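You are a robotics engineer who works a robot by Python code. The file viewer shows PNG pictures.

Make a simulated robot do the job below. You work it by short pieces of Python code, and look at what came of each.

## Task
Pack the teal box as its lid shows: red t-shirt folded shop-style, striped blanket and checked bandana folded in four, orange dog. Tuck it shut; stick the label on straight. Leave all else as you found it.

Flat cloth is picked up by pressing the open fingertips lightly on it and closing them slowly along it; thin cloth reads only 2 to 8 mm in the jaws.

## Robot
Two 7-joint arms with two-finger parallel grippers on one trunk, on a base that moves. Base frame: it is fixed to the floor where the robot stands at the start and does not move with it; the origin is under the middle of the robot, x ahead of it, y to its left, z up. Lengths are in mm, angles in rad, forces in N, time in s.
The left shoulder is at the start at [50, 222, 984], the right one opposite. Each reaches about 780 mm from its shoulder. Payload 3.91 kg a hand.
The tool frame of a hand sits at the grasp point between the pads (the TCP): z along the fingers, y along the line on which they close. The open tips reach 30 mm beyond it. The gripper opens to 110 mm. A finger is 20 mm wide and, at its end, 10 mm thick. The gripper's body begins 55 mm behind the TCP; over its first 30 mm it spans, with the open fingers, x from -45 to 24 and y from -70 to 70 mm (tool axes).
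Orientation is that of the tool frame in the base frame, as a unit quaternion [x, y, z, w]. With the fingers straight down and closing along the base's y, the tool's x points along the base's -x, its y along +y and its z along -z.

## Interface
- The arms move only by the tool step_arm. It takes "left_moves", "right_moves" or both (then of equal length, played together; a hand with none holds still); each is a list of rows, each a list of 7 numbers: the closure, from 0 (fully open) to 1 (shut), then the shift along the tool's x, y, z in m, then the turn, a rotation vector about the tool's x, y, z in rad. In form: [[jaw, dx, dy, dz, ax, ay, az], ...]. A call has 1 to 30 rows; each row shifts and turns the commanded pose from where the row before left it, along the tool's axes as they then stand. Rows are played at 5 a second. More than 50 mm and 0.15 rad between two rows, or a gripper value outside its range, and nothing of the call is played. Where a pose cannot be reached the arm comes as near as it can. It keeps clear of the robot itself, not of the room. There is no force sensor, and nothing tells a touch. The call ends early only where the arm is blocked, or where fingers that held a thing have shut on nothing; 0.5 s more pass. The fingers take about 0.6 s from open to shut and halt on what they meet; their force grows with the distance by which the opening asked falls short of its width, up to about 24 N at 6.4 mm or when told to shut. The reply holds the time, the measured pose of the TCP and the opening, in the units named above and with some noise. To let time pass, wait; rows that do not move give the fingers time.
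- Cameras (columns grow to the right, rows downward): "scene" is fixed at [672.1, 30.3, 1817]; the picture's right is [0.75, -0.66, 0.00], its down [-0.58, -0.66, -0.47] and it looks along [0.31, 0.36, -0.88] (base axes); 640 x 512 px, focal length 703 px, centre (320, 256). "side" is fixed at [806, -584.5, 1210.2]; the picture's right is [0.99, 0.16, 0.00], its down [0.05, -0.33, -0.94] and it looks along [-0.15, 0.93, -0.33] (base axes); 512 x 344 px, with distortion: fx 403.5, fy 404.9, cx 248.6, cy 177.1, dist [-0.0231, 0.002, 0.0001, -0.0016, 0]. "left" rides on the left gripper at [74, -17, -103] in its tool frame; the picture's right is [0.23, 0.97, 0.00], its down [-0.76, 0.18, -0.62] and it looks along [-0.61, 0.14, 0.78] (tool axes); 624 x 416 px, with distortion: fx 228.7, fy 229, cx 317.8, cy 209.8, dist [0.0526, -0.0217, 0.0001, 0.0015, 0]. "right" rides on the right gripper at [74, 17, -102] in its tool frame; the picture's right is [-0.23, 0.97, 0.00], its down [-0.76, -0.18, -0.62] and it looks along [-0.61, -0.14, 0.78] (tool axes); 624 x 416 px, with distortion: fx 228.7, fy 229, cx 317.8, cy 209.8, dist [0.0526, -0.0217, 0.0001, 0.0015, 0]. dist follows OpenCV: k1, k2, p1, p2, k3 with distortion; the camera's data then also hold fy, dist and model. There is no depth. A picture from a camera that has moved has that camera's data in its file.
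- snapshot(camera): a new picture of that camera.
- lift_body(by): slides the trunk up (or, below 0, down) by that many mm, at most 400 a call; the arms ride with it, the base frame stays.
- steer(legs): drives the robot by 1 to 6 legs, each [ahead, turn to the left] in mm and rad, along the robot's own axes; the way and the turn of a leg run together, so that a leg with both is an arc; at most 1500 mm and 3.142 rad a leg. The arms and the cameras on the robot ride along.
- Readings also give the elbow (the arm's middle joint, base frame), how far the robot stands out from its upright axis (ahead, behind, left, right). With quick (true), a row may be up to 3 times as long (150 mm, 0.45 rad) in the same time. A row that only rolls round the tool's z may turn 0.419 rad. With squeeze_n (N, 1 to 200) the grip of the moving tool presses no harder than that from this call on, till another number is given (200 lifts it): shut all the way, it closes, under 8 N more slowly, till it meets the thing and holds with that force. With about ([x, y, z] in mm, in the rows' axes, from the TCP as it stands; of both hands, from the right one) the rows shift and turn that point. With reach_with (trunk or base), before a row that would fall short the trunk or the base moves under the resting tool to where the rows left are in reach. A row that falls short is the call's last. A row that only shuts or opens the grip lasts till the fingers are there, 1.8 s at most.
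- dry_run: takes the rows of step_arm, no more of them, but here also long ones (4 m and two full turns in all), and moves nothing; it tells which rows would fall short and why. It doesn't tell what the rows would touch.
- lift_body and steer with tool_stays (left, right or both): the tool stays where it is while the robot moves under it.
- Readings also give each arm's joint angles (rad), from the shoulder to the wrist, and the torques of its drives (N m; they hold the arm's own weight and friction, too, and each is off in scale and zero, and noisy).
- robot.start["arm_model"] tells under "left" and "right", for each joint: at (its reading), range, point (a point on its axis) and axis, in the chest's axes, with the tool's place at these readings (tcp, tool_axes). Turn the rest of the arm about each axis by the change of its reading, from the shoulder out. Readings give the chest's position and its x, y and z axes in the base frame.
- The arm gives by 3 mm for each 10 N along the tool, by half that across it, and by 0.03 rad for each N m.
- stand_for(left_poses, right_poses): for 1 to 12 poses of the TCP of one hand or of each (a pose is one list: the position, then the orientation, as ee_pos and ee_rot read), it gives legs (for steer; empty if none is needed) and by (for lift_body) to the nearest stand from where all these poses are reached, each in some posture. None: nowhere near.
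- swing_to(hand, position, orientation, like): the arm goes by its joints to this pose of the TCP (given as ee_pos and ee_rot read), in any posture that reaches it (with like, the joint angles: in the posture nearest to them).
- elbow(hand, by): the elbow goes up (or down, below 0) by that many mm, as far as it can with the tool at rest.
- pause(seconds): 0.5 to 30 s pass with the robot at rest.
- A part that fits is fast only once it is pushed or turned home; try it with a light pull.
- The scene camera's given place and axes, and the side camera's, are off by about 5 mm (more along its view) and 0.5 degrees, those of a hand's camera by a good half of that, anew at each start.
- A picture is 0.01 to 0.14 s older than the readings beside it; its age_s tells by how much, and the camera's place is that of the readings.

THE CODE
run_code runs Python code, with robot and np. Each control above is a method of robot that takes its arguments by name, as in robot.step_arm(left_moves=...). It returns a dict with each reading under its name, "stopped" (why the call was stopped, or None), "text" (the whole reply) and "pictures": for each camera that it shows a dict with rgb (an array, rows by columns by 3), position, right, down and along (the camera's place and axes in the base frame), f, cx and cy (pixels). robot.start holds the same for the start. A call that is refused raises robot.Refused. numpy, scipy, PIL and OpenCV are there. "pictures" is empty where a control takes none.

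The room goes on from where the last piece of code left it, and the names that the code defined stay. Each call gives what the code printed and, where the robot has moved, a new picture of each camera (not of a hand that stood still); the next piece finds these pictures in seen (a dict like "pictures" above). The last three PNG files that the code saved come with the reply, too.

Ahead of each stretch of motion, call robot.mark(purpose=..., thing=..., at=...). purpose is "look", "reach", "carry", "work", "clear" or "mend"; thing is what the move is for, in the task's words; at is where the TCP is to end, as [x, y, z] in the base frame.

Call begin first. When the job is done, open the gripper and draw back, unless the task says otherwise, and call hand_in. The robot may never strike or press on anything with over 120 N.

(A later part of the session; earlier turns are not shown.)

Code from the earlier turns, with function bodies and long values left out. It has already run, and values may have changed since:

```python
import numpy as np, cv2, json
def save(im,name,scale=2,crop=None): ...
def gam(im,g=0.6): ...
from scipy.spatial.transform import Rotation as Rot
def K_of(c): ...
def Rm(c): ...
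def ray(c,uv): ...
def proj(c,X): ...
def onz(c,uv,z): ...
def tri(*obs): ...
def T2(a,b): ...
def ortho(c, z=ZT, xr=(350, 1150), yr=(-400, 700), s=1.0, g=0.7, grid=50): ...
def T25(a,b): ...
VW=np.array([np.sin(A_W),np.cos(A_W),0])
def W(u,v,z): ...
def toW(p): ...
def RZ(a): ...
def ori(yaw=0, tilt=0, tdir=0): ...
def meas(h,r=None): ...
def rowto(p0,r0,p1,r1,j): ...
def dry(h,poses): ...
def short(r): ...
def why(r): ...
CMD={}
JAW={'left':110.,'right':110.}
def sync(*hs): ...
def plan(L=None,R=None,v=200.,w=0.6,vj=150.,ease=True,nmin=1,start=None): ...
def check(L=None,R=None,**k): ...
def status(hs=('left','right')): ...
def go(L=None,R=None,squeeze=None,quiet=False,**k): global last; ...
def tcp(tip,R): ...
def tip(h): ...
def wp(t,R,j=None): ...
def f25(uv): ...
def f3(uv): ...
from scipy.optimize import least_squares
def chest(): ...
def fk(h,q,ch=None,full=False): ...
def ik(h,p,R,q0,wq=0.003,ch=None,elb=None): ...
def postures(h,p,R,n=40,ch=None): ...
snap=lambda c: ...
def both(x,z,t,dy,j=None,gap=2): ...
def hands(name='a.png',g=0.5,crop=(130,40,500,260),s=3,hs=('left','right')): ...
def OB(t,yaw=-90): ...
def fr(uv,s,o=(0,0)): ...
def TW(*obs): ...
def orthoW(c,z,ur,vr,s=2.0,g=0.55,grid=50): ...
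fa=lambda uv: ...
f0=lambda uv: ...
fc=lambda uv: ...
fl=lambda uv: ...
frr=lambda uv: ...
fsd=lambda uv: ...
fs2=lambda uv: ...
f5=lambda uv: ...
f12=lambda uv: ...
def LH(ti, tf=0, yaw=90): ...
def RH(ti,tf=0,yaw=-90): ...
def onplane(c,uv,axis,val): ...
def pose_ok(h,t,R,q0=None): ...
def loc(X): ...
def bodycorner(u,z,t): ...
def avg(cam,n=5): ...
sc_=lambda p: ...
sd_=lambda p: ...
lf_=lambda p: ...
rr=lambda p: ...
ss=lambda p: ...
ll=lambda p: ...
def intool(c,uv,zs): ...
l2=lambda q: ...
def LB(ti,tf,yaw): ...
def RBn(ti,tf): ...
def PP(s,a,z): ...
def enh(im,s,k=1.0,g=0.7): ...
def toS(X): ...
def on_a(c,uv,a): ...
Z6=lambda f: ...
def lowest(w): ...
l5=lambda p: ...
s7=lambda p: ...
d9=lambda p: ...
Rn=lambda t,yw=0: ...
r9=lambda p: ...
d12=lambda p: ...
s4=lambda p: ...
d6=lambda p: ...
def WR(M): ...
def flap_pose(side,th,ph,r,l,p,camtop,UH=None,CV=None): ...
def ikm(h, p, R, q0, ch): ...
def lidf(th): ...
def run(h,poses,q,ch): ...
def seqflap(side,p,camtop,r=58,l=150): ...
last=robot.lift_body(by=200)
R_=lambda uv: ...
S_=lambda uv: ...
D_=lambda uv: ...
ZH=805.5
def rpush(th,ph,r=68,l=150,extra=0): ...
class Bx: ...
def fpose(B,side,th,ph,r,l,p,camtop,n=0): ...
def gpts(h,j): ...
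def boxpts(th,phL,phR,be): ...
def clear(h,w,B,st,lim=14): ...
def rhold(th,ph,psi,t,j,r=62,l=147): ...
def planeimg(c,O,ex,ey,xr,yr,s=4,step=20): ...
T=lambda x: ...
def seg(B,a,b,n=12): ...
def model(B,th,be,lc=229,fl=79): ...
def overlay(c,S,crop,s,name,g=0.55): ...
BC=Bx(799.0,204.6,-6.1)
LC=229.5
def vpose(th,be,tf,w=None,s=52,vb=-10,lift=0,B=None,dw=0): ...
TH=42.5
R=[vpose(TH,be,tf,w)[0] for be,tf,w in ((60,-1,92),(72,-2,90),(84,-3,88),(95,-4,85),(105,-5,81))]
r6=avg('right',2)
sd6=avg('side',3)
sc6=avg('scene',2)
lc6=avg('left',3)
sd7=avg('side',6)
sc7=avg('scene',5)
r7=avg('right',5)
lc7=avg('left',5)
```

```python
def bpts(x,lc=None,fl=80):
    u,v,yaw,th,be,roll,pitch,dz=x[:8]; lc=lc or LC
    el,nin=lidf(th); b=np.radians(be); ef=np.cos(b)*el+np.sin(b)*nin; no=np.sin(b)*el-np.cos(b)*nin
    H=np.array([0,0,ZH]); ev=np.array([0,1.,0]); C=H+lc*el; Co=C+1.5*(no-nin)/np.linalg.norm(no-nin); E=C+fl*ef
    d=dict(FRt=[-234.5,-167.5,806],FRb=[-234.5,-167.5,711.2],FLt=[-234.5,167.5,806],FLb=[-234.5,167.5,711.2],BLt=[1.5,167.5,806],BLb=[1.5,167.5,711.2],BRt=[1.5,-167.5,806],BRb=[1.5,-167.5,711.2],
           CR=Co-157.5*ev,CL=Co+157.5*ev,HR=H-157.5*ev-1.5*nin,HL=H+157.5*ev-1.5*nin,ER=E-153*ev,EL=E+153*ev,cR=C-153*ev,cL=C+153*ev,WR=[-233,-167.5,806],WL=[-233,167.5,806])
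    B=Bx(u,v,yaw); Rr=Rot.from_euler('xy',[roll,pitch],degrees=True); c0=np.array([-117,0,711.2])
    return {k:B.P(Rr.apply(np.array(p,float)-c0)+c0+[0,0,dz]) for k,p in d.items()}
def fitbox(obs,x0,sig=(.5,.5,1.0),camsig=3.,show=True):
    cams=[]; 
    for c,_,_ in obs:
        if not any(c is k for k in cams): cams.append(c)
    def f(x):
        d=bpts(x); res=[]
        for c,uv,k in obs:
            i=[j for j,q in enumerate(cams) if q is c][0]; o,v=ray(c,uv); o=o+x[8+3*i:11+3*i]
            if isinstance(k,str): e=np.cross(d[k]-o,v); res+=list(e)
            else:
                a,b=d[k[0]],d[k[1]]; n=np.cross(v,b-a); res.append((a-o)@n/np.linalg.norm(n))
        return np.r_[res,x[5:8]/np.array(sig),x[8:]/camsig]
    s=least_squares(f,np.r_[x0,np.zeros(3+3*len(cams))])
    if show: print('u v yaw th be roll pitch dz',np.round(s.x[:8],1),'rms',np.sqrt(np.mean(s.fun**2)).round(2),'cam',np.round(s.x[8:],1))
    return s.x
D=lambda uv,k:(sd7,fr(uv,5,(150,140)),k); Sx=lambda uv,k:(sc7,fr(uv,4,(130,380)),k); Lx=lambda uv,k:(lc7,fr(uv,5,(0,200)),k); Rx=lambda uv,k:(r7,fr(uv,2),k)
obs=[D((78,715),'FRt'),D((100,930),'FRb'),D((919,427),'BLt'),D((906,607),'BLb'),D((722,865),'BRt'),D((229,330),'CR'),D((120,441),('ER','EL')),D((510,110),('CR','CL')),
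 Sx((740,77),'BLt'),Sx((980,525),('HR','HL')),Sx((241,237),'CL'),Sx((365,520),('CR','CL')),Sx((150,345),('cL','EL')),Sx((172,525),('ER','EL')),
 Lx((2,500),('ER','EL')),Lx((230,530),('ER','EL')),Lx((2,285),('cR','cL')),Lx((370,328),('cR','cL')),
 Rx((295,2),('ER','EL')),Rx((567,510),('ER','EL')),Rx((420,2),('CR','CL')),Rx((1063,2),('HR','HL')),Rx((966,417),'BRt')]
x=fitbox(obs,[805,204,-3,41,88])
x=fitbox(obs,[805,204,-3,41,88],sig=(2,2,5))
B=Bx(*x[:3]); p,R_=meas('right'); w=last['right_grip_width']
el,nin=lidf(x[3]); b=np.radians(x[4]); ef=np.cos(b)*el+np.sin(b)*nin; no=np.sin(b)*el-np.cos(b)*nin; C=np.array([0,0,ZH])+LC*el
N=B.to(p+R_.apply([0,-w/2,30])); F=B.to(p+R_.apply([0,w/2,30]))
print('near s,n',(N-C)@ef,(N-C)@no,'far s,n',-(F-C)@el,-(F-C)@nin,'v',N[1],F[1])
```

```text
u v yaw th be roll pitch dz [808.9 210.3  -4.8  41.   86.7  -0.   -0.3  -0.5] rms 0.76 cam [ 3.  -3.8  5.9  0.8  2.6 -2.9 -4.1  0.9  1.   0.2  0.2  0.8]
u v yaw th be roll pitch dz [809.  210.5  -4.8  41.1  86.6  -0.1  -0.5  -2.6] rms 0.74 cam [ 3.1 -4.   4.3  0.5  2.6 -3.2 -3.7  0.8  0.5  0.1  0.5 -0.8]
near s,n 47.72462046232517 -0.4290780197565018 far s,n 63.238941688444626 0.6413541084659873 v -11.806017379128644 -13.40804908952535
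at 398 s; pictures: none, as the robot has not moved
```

```python
B7=Bx(*x[:3]); p,R_=meas('right'); w=last['right_grip_width']
N=p+R_.apply([0,-w/2,30]); F=p+R_.apply([0,w/2,30]); Cw=B7.P(C); ax=R_.apply([1,0,0.])  # tool x runs along the crease
def squeezed(d,pre,ask):
    best=None
    for sg in (1,-1):
        N2=Cw+Rot.from_rotvec(sg*ax*np.radians(d)).apply(N-Cw)
        if best is None or np.linalg.norm(F-N2)<np.linalg.norm(F-best): best=N2
    y=(F-best); w2=np.linalg.norm(y); y/=w2; xx=ax-(ax@y)*y; xx/=np.linalg.norm(xx); R2=Rot.from_matrix(np.array([xx,y,np.cross(xx,y)]).T)
    return wp((F+best)/2+np.array([1.4,-0.5,-pre]),R2,w2-ask),w2
R=[squeezed(d,pre,ask)[0] for d,pre,ask in ((6,5.5,1.5),(12,4,2.2),(19,3,2.5))]
print([ (np.round(a[0]-CMD['right'][0],1),round(a[2],1)) for a in R],squeezed(19,3,2.5)[1])
go(R=R,v=30,vj=16,w=0.2)
def pics():
    global sd7,sc7,r7,lc7
    sd7=avg('side',5); sc7=avg('scene',4); r7=avg('right',4); lc7=avg('left',4)
pics(); status(('left',))
save(enh(sd7['rgb'][140:344,150:350],5,k=0.6),'b.png',1)
save(enh(sc7['rgb'][380:512,130:400],4,k=0.6),'a.png',1)
save(gam(r7['rgb']),'r.png',2)
```

```text
[(array([ 0.5,  0.4, -0. ]), np.float64(76.0)), (array([1.4, 0.1, 0.1]), np.float64(71.2)), (array([ 2.8, -0.2, -0.3]), np.float64(65.8))] 68.2724747532612
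right tcp [670.6 126.  944.6] err [-1.11  0.42  3.43] rot err mrad [-2.75  8.46 -5.76] grip 67.0 | q [1.752, 0.211, -1.958, 1.607, -1.419, 1.223, -0.063] | tq [16.74, -0.33, 4.24, -1.14, -0.49, -0.61, -0.05] elbow [566.0, -125.0, 1230.0]
t 399.8 chest [243.0, 163.8, 1184.3]
left tcp [688.1 287.8 854.4] err [ 0.57  0.62 -0.3 ] rot err mrad [ 3.84 -2.75  6.26] grip 2.4 | q [0.791, 0.752, -1.894, 1.838, -1.035, -1.375, 2.173] | tq [12.47, 0.45, 7.58, 5.3, -1.91, -0.56, 0.05] elbow [480.0, 560.0, 1018.0]
t 399.8 chest [243.0, 163.8, 1184.3]
at 400 s; pictures: scene, right, left, side, b.png, a.png, r.png
```

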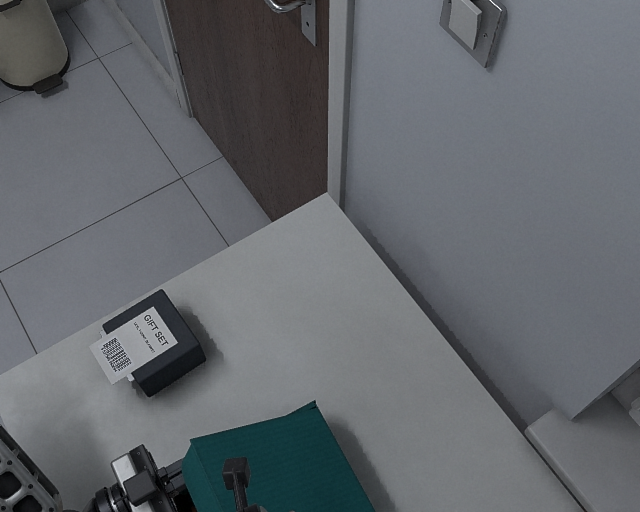

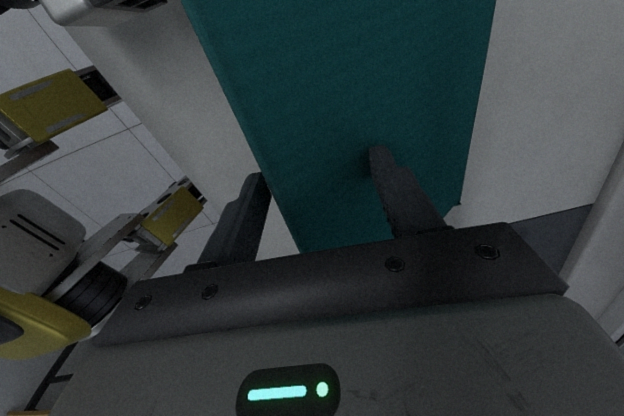

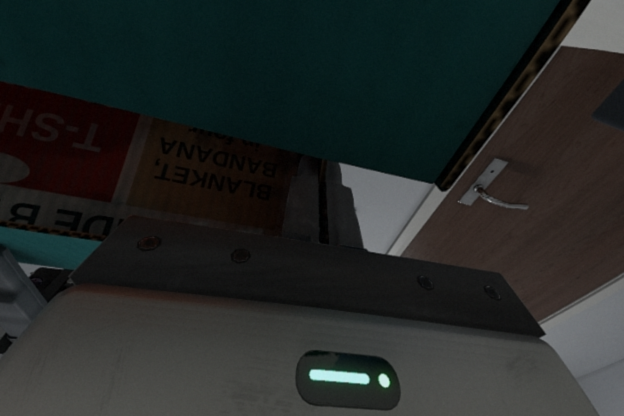

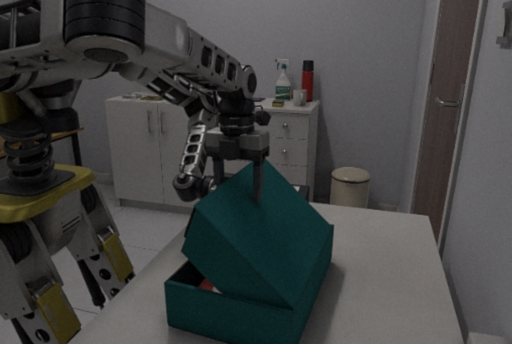

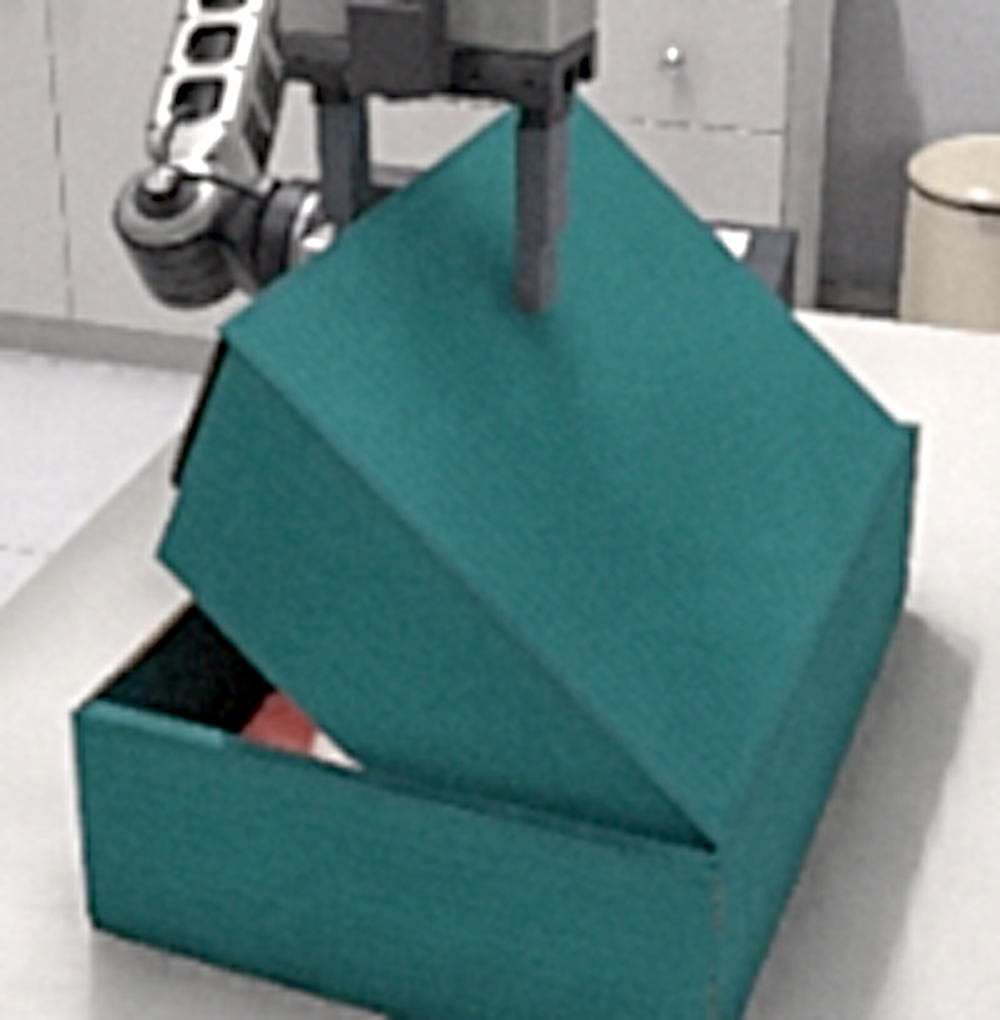

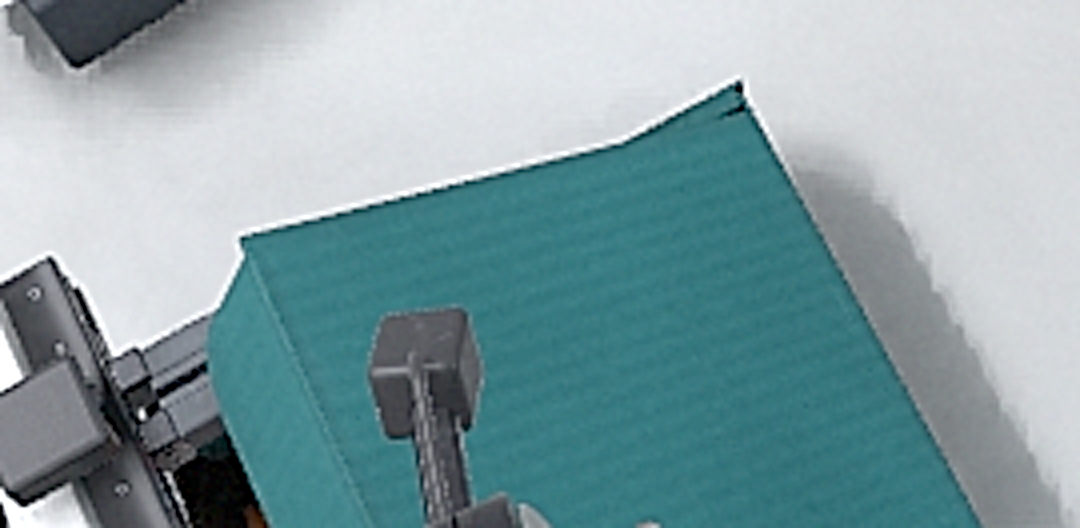

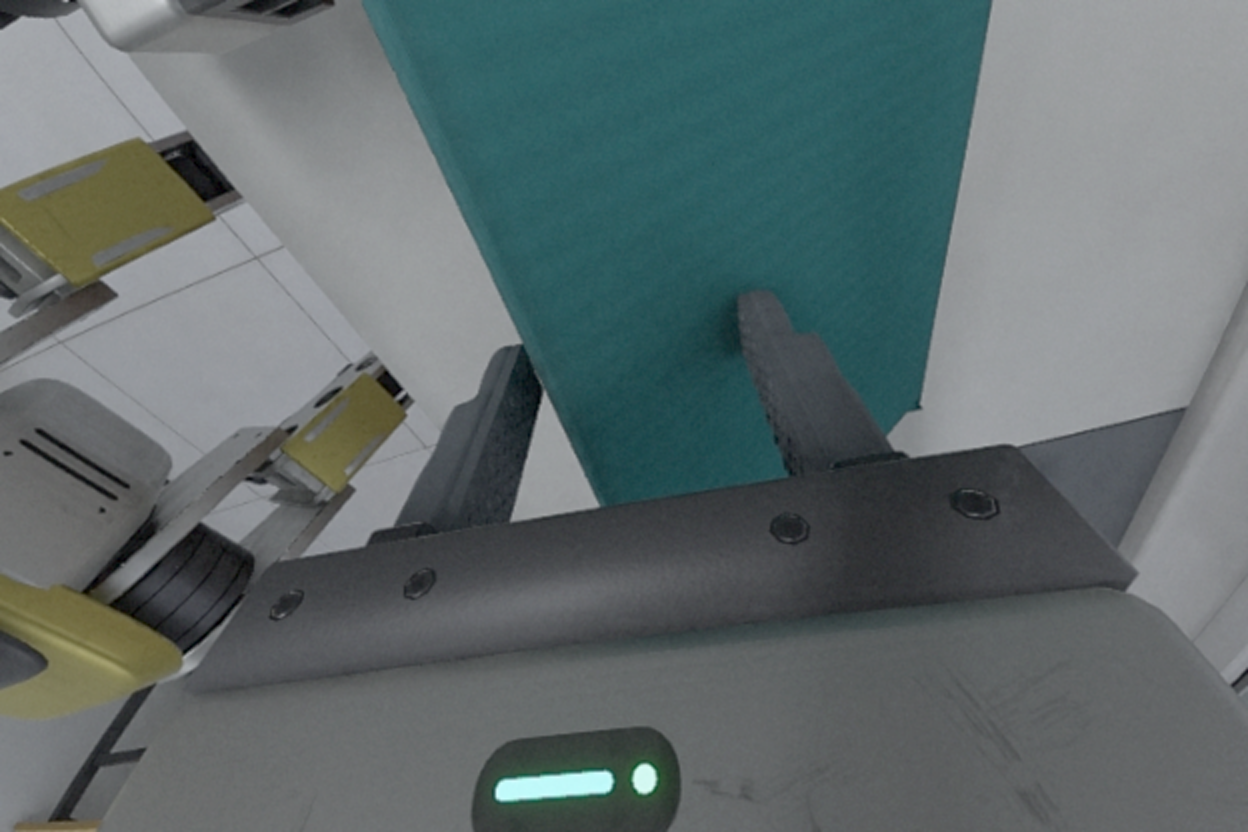

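```python
save(enh(lc7['rgb'][200:340,0:200],5,k=0.6,g=0.55),'c.png',1)
D=lambda uv,k:(sd7,fr(uv,5,(150,140)),k); Sx=lambda uv,k:(sc7,fr(uv,4,(130,380)),k); Lx=lambda uv,k:(lc7,fr(uv,5,(0,200)),k); Rx=lambda uv,k:(r7,fr(uv,2),k)
obs=[D((72,713),'FRt'),D((95,927),'FRb'),D((919,427),'BLt'),D((906,607),'BLb'),D((715,865),'BRt'),D((221,330),'CR'),D((175,484),('ER','EL')),D((510,110),('CR','CL')),
 Sx((741,80),'BLt'),Sx((978,525),('HR','HL')),Sx((242,239),'CL'),Sx((365,520),('CR','CL')),Sx((218,305),('cL','EL')),Sx((272,525),('ER','EL')),
 Rx((366,2),('ER','EL')),Rx((601,505),('ER','EL')),Rx((992,2),('HR','HL')),Rx((922,408),'BRt')]
x=fitbox(obs,[805,204,-3,41,104])
def contacts(x):
    B=Bx(*x[:3]); p,R_=meas('right'); w=last['right_grip_width']
    el,nin=lidf(x[3]); b=np.radians(x[4]); ef=np.cos(b)*el+np.sin(b)*nin; no=np.sin(b)*el-np.cos(b)*nin; C=np.array([0,0,ZH])+LC*el
    N=B.to(p+R_.apply([0,-w/2,30])); F=B.to(p+R_.apply([0,w/2,30]))
    print('near s,n',np.round([(N-C)@ef,(N-C)@no],1),'far s,n',np.round([-(F-C)@el,-(F-C)@nin],1),'N',N.round(1),'F',F.round(1))
contacts(x)
```

```text
u v yaw th be roll pitch dz [807.3 208.6  -5.1  41.  106.8  -0.   -0.3  -0.7] rms 0.75 cam [ 2.6 -3.6  4.8 -0.8  1.8 -0.7 -1.8  1.8  2.5]
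near s,n [45.8 -1.3] far s,n [63.9  1.7] N [-190.8  -11.1  913.8] F [-123.9  -12.4  915.4]
at 400 s; pictures: c.png
```

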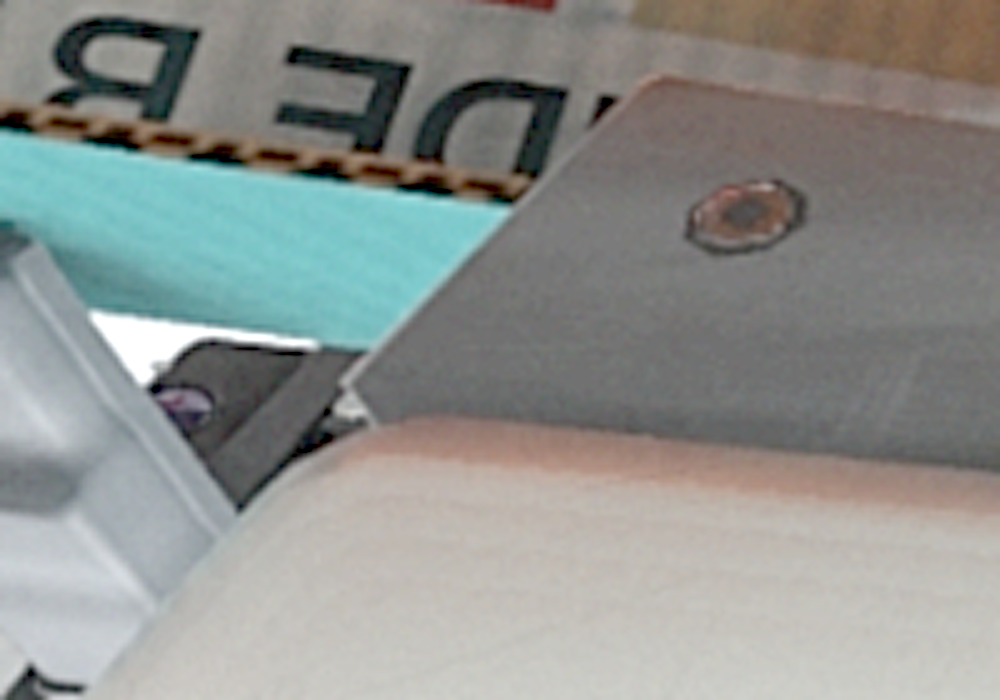

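```python
pL,RL=CMD['left']; zt=RL.apply([0,0,1.]); yt=RL.apply([0,1.,0]); print(toW(zt),toW(yt))
side_=VW
L=[(pL+0*zt,RL,17),(pL-30*zt+3*side_,RL,20),(pL-56*zt+10*side_,RL,22),(pL-66*zt+60*side_,RL,24)]
rows,poses=plan(L=L,v=[100,110,110,150],vj=45)
for w_ in poses['left']: print(clear('left',w_,Bx(*x[:3]),(40.5,91,88,107),14))
robot.mark(purpose='clear',thing="teal box: left side flap",at=list(map(float,L[-1][0])))
if check(L=L,v=[100,110,110,150],vj=45): go(L=L,v=[100,110,110,150],vj=45)
pics(); status(('right',))
save(enh(sd7['rgb'][140:344,150:350],5,k=0.6),'b.png',1)
save(enh(sc7['rgb'][380:512,130:400],4,k=0.6),'a.png',1)
save(gam(lc7['rgb']),'c.png',2)
```

```text
[ 1.   -0.07 -0.  ] [ 0.07  1.   -0.05]
{'f+/sL': 1.5, 'f-/sL': 6.4}
{'f+/sL': 0.5, 'f-/sL': 10.4}
{'f+/sL': 3.5, 'f-/sL': 13.2}
{'f+/sL': 6.9, 'f-/sL': 12.3}
{'f+/sL': 11.1, 'f-/sL': 10.2}
{'f-/sL': 4.7}
{}
{}
dry 8 rows: every row is in reach
left tcp [630.7 359.5 855.5] err [0.2  0.06 0.74] rot err mrad [-4.79 -3.46  0.55] grip 24.6 | q [0.749, 0.984, -2.012, 1.972, -1.211, -1.438, 2.295] | tq [5.8, 2.41, 4.23, 3.1, -0.65, -0.67, -0.09] elbow [440.0, 612.0, 1047.0]
t 402.1 chest [242.8, 163.7, 1184.2]
right tcp [669.9 126.1 942.8] err [-1.81  0.52  1.63] rot err mrad [-3.45  2.85 -2.94] grip 67.5 | q [1.752, 0.209, -1.963, 1.613, -1.428, 1.218, -0.056] | tq [17.91, 0.42, 5.0, -1.58, -0.31, -0.2, -0.1] elbow [566.0, -125.0, 1230.0]
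t 402.1 chest [242.8, 163.7, 1184.2]
at 402 s; pictures: scene, left, side, b.png, a.png, c.png
```

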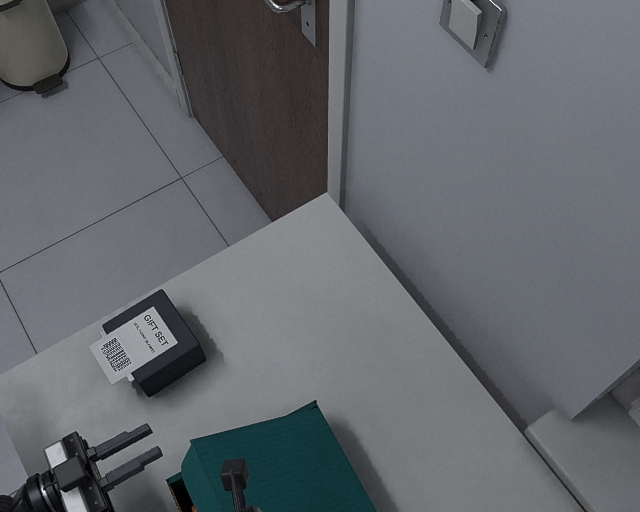

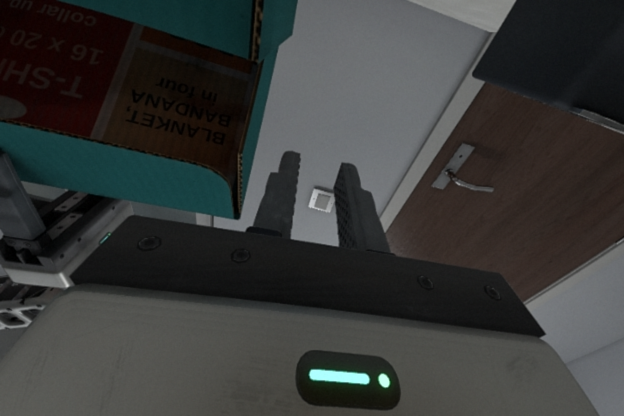

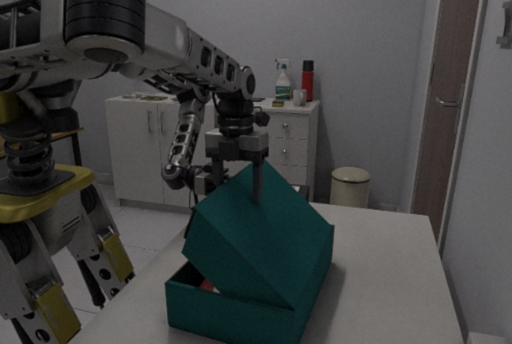

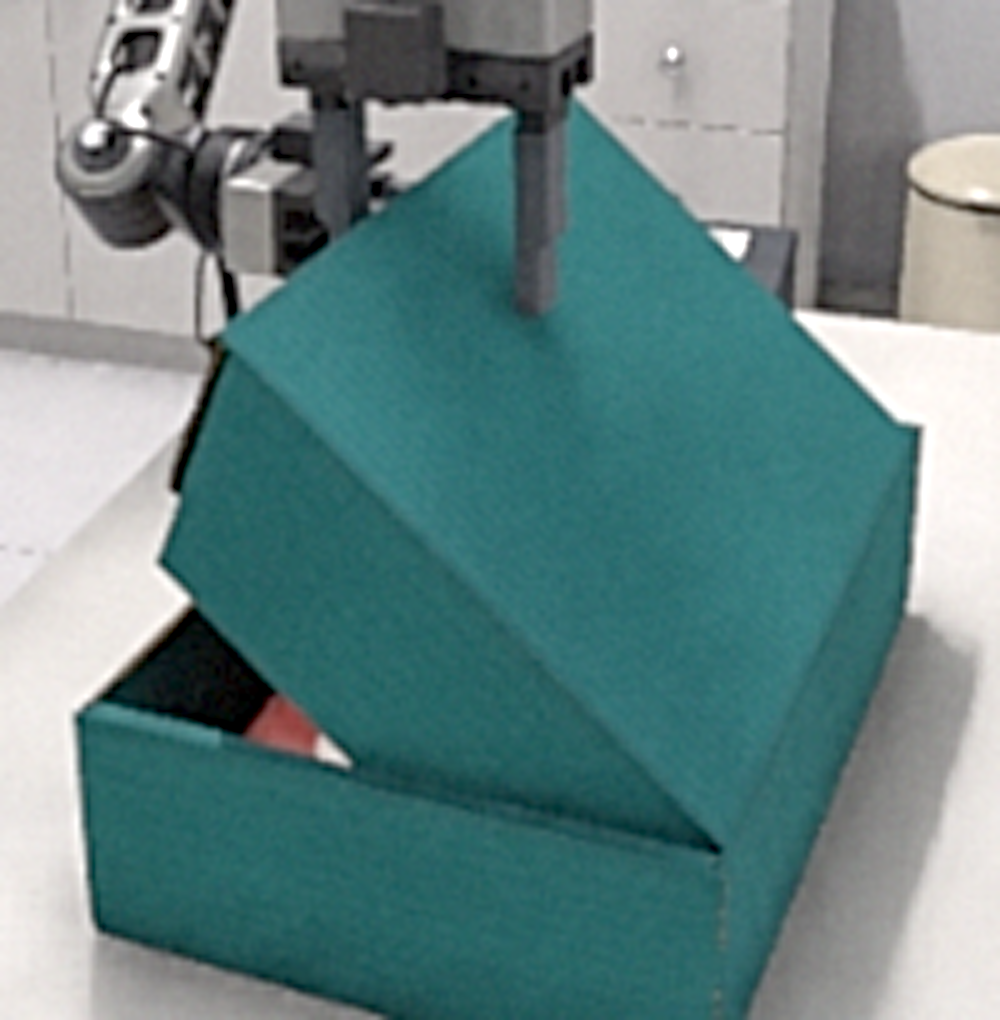

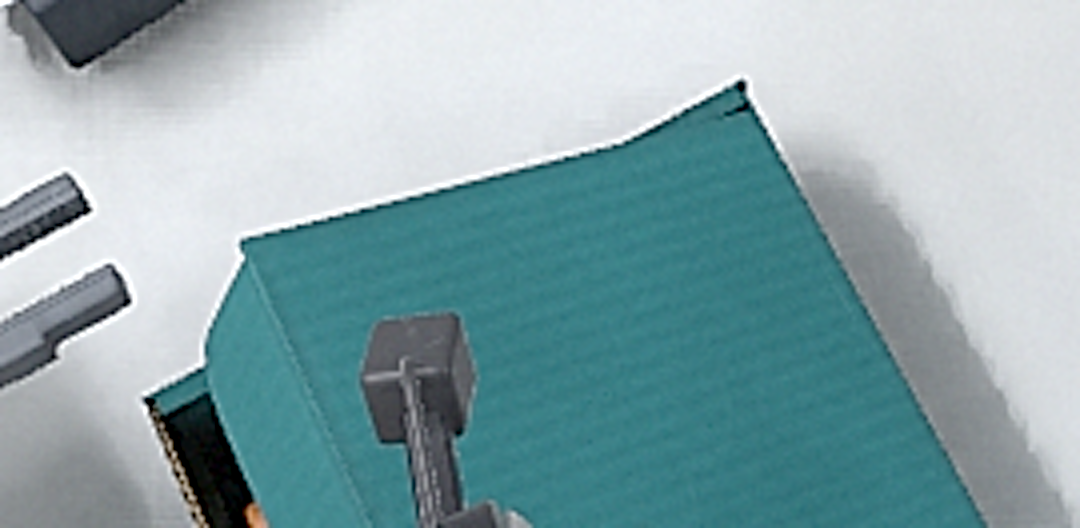

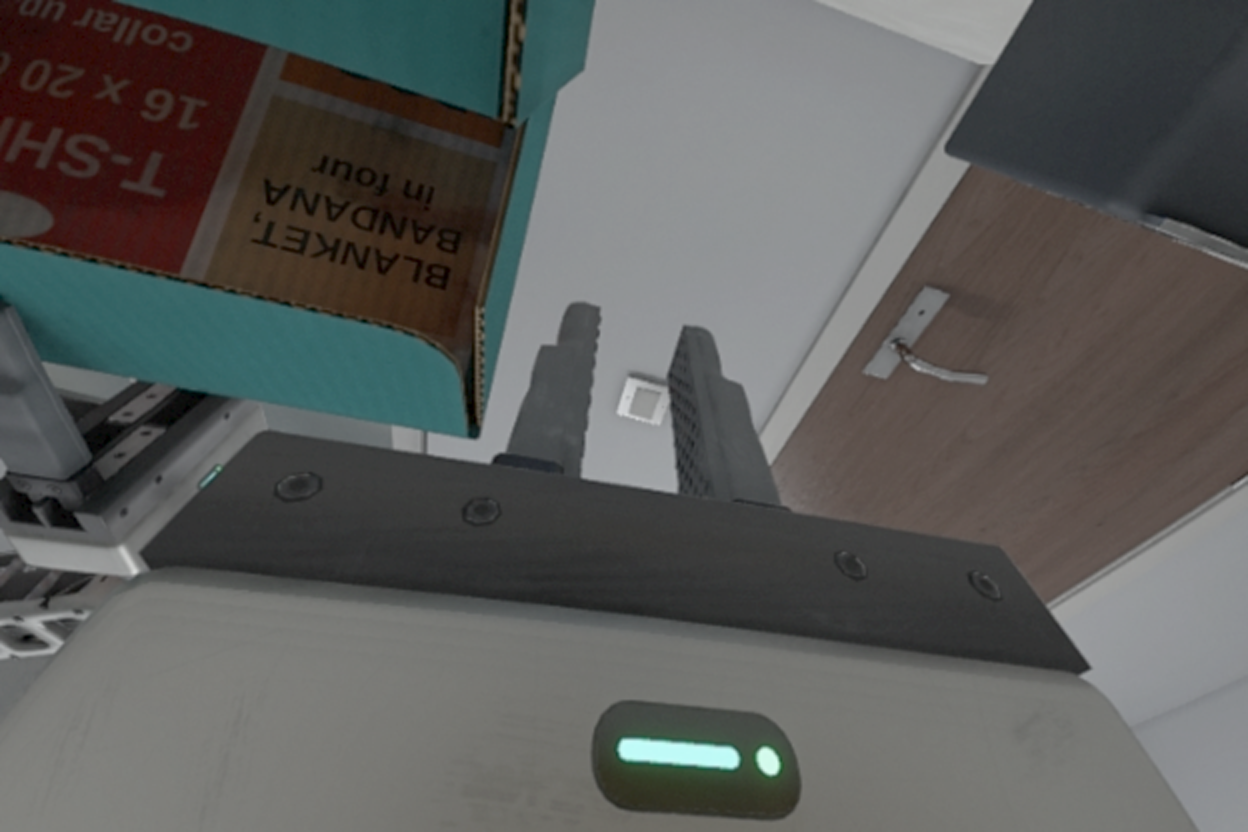

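```python
B8=Bx(808.2,208.4,-5.0); TH8=40.6
p8,R8=CMD['right']; J8=JAW['right']
def lower(th,j=None):
    Hh=B8.P([0,0,ZH]); axv=B8.P([0,1,0])-B8.P([0,0,0]); Q=Rot.from_rotvec(-axv*np.radians(TH8-th))
    return (Hh+Q.apply(p8-Hh),Q*R8,J8 if j is None else j)
for th in (40.6,22,14,12):
    w_=lower(th); print(th,B8.to(w_[0]+w_[1].apply([0,-33.7,30])).round(1),B8.to(w_[0]+w_[1].apply([0,-43.7,30])).round(1),clear('right',w_,B8,(th,90,90,106),12))
robot.mark(purpose='work',thing="teal box: lower the lid and tuck the front flap in",at=list(map(float,lower(14)[0])))
R=[lower(t) for t in (36,31,26,22)]
if check(R=R,v=60,w=0.3): go(R=R,v=60,w=0.3)
pics()
save(enh(sd7['rgb'][140:344,150:350],5,k=0.6),'b.png',1)
save(enh(sc7['rgb'][380:512,130:400],4,k=0.6),'a.png',1)
save(gam(r7['rgb']),'r.png',2)
```

```text
40.6 [-190.6  -10.8  910.1] [-200.6  -10.6  909.8] {'f+/lid': 0.5, 'f-/front': 0.5}
22 [-214.   -10.8  843.9] [-223.4  -10.6  840.4] {'f+/lid': 0.5, 'f-/front': 0.5}
14 [-217.3  -10.8  813.7] [-226.1  -10.6  809. ] {'f+/lid': 0.5, 'f-/front': 0.5, 'f-/wall': 9.2}
12 [-217.4  -10.8  806.1] [-226.1  -10.6  801.1] {'f+/lid': 0.5, 'f-/front': 0.5, 'f-/wall': 5.2}
dry 7 rows: every row is in reach
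right tcp [636.2 133.5 884.6] err [-1.29  0.4   0.86] rot err mrad [ 3.37  0.88 -1.32] grip 67.8 | q [1.754, 0.08, -2.176, 1.866, -1.936, 1.094, 0.52] | tq [15.52, 0.42, 4.33, -0.02, -0.1, 0.0, 0.03] elbow [572.0, -89.0, 1229.0]
t 404.1 chest [243.2, 163.8, 1185.7]
at 404 s; pictures: scene, right, side, b.png, a.png, r.png
```

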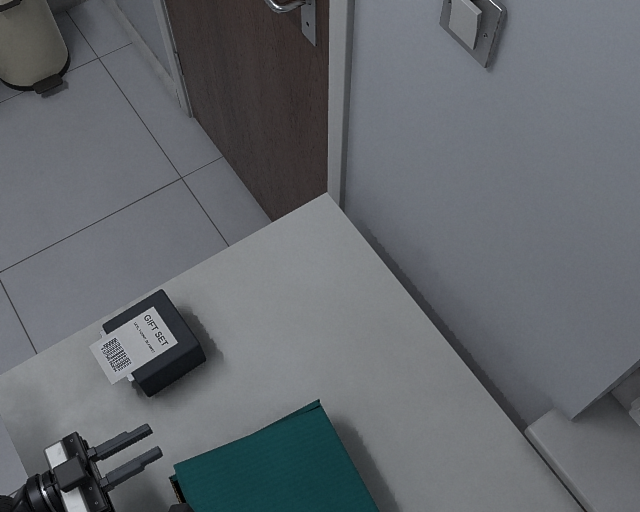

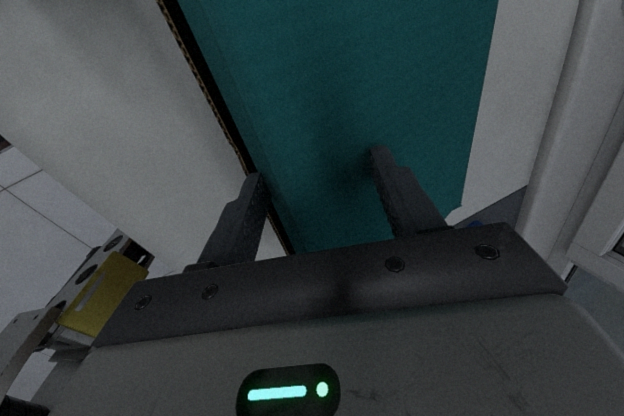

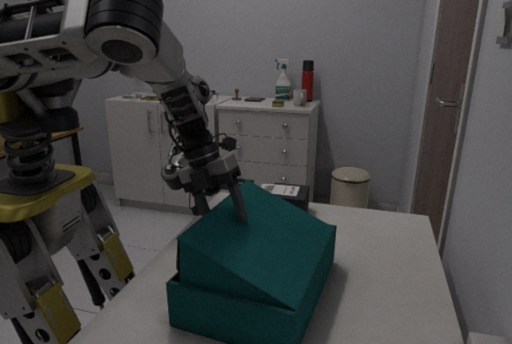

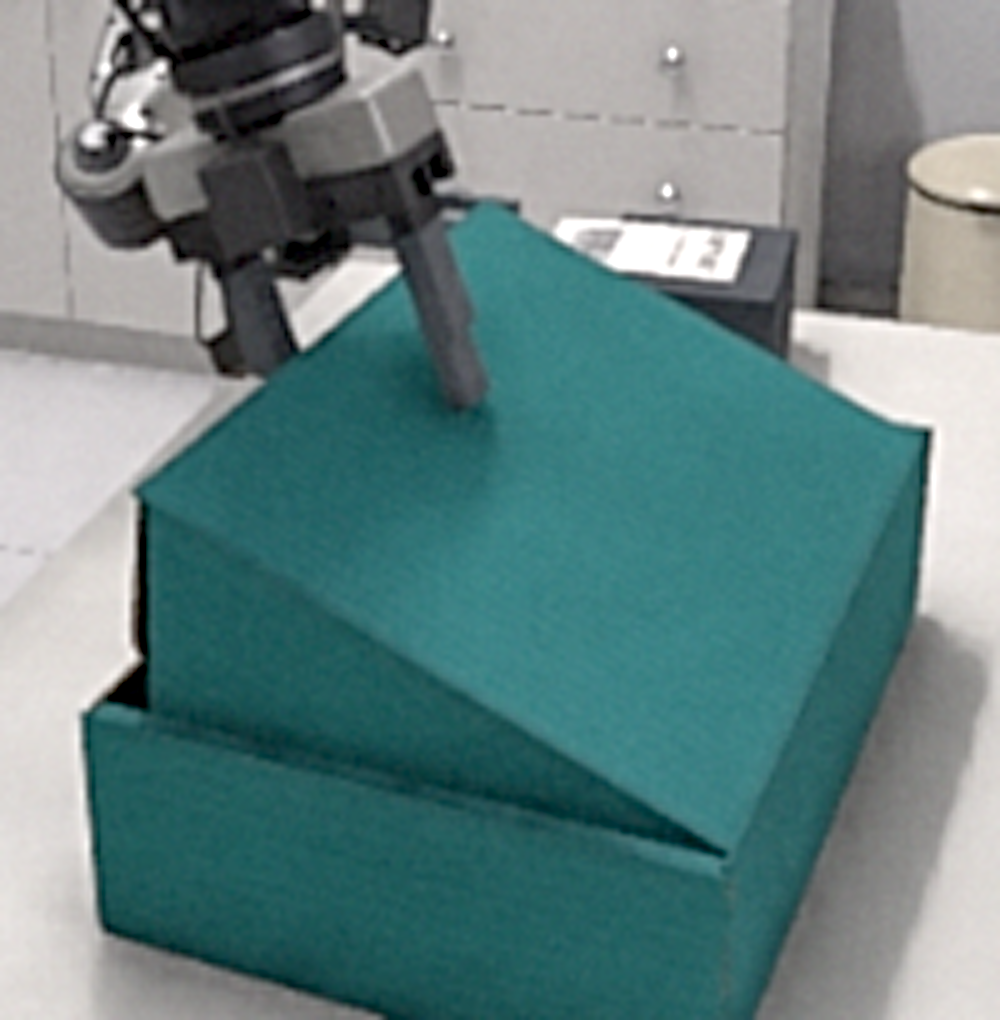

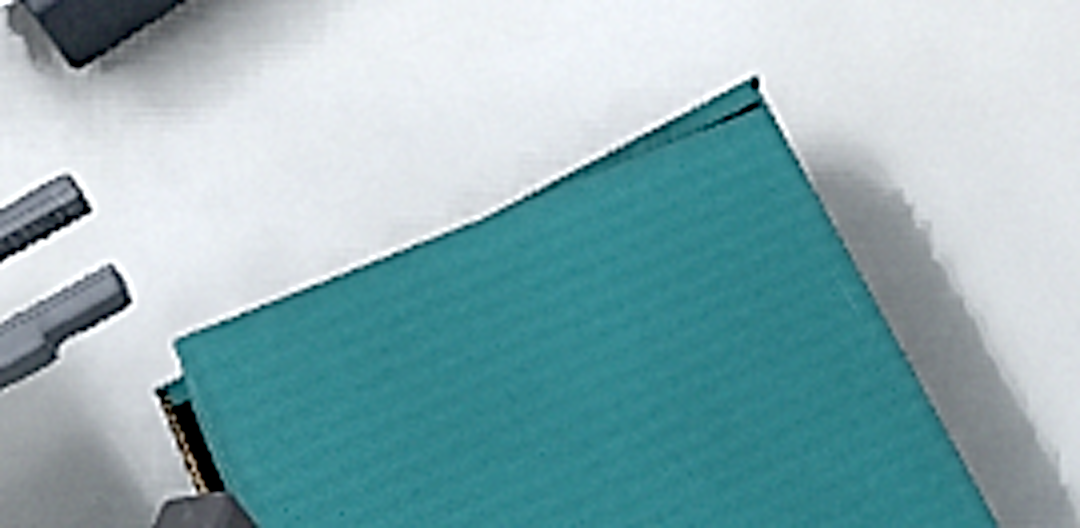

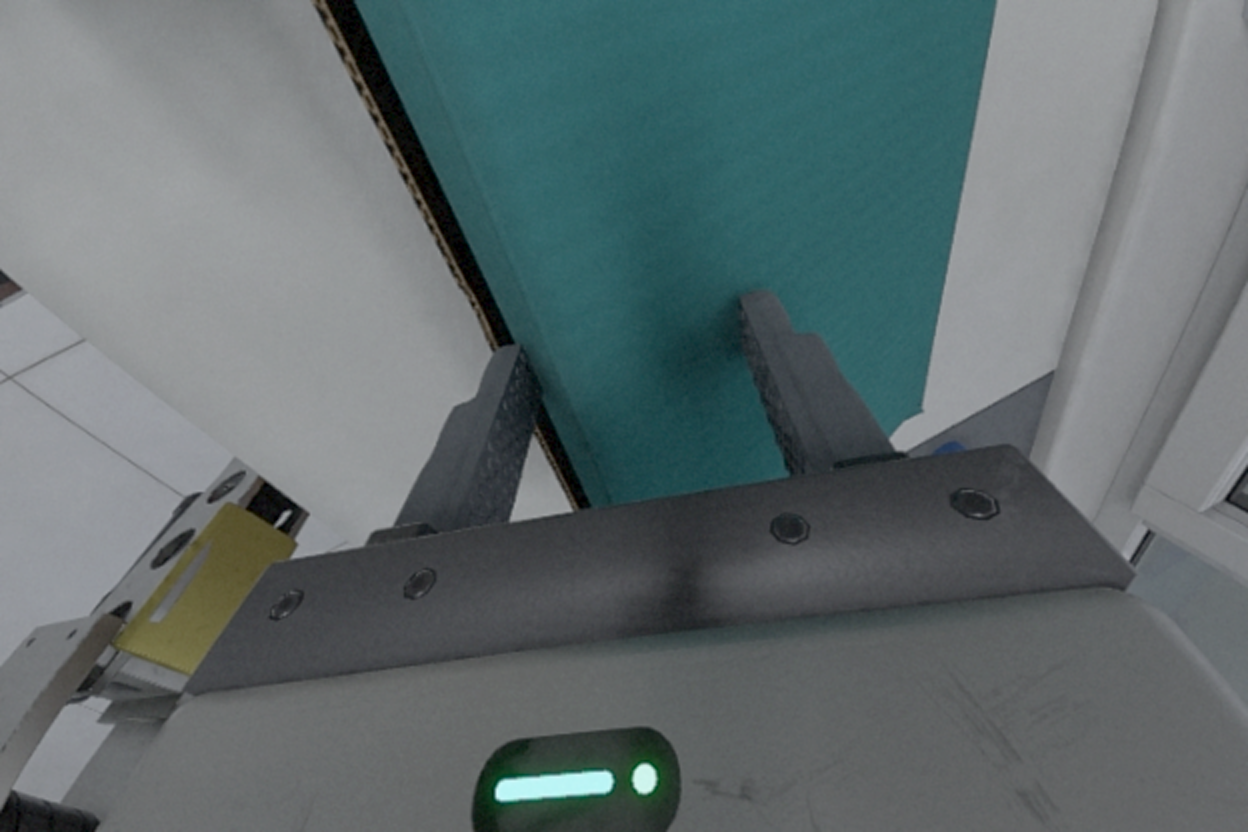

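```python
w16=lower(16); F16=w16[0]+w16[1].apply([0,67.8/2,30]); B9=Bx(811.8,207.8,-5.3)
Fb=B9.to(F16); el,nin=lidf(16); lF=(Fb-[0,0,ZH])@el; nF=-(Fb-[0,0,ZH])@nin; print(Fb.round(1),lF,nF)
tf16=np.degrees(np.arcsin(toW(w16[1].apply([0,1,0]))[2])); print(tf16)
def farpose(th,tf,w,n=0.5):
    el,nin=lidf(th); Fp=B9.P(np.array([0,Fb[1],ZH])+lF*el-n*nin); R=BC.turn(RH(0,tf))
    return (Fp-R.apply([0,w/2,30]),R,w)
R=[lower(19),w16,farpose(15.5,22,78,nF),farpose(14,15,90,nF),farpose(10,8,96),farpose(5,4,96),farpose(0.6,2,96)]
rows,poses=plan(R=R,v=[50,50,50,50,60,60,40],w=0.3,vj=35)
for w_ in poses['right']: print(B9.to(w_[0]+w_[1].apply([0,-w_[2]/2,30])).round(1),B9.to(w_[0]+w_[1].apply([0,-w_[2]/2-10,30])).round(1),B9.to(w_[0]+w_[1].apply([0,w_[2]/2,30])).round(1))
check(R=R,v=[50,50,50,50,60,60,40],w=0.3,vj=35)
```

```text
[-159.9  -12.4  851.3] 166.32173599048323 -0.014050379971511276
26.376441805036343
[-217.6  -11.6  839.7] [-226.9  -11.5  836. ] [-156.4  -12.4  863.9]
[-219.   -11.6  829.1] [-228.1  -11.5  825. ] [-159.   -12.4  856.1]
[-221.1  -11.6  821.5] [-230.1  -11.5  817.1] [-160.8  -12.4  850.8]
[-228.2  -11.5  820.9] [-237.4  -11.3  816.9] [-160.5  -12.4  850.3]
[-235.5  -11.3  820.9] [-244.9  -11.2  817.4] [-160.5  -12.4  849.3]
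[-243.2  -11.2  821.6] [-252.7  -11.1  818.7] [-161.2  -12.4  847.3]
[-249.9  -11.2  822.8] [-259.6  -11.   820.4] [-161.8  -12.4  844.8]
[-255.1  -11.1  822.7] [-265.   -11.   820.8] [-163.1  -12.4  840.1]
[-259.2  -11.1  821. ] [-269.1  -10.9  819.7] [-164.   -12.4  833.4]
[-261.4  -11.1  813.9] [-271.3  -10.9  813.2] [-165.6  -12.4  820.8]
[-262.   -11.1  807.2] [-272.   -10.9  806.7] [-166.2  -12.4  811.6]
[-262.2  -11.1  804.4] [-272.2  -10.9  804. ] [-166.3  -12.4  807.7]
dry 12 rows: every row is in reach
at 404 s; pictures: scene, side
```

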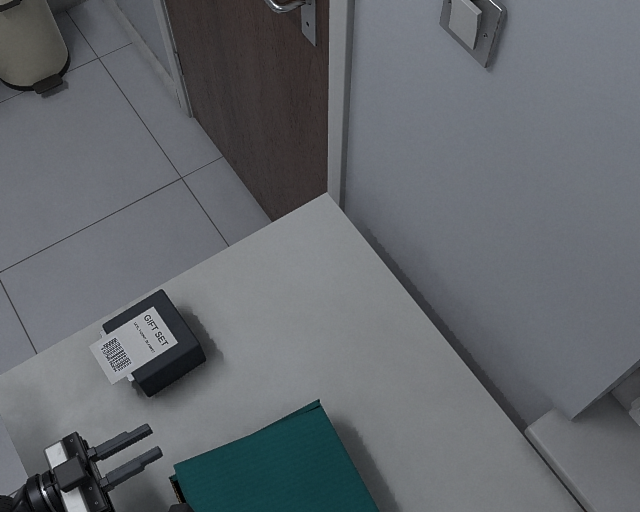

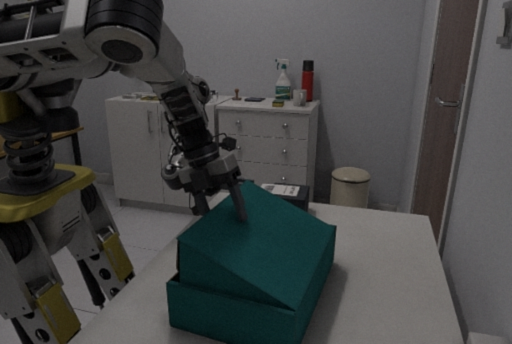

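```python
go(R=R[:5],v=[50,50,50,50,60],w=0.3,vj=35)
pics()
save(enh(sd7['rgb'][140:344,150:350],5,k=0.6),'b.png',1)
save(enh(sc7['rgb'][380:512,130:400],4,k=0.6),'a.png',1)
save(gam(r7['rgb']),'r.png',2)
```

```text
right tcp [618.6 138.  858.8] err [-0.47  0.43  0.9 ] rot err mrad [-1.61  1.47 -3.53] grip 96.1 | q [1.663, 0.112, -2.143, 1.775, -1.749, 1.044, 0.325] | tq [15.76, 0.55, 4.95, 0.19, 0.36, -0.21, -0.13] elbow [574.0, -98.0, 1202.0]
t 406.4 chest [243.2, 163.7, 1185.7]
at 406 s; pictures: scene, right, side, b.png, a.png, r.png
```

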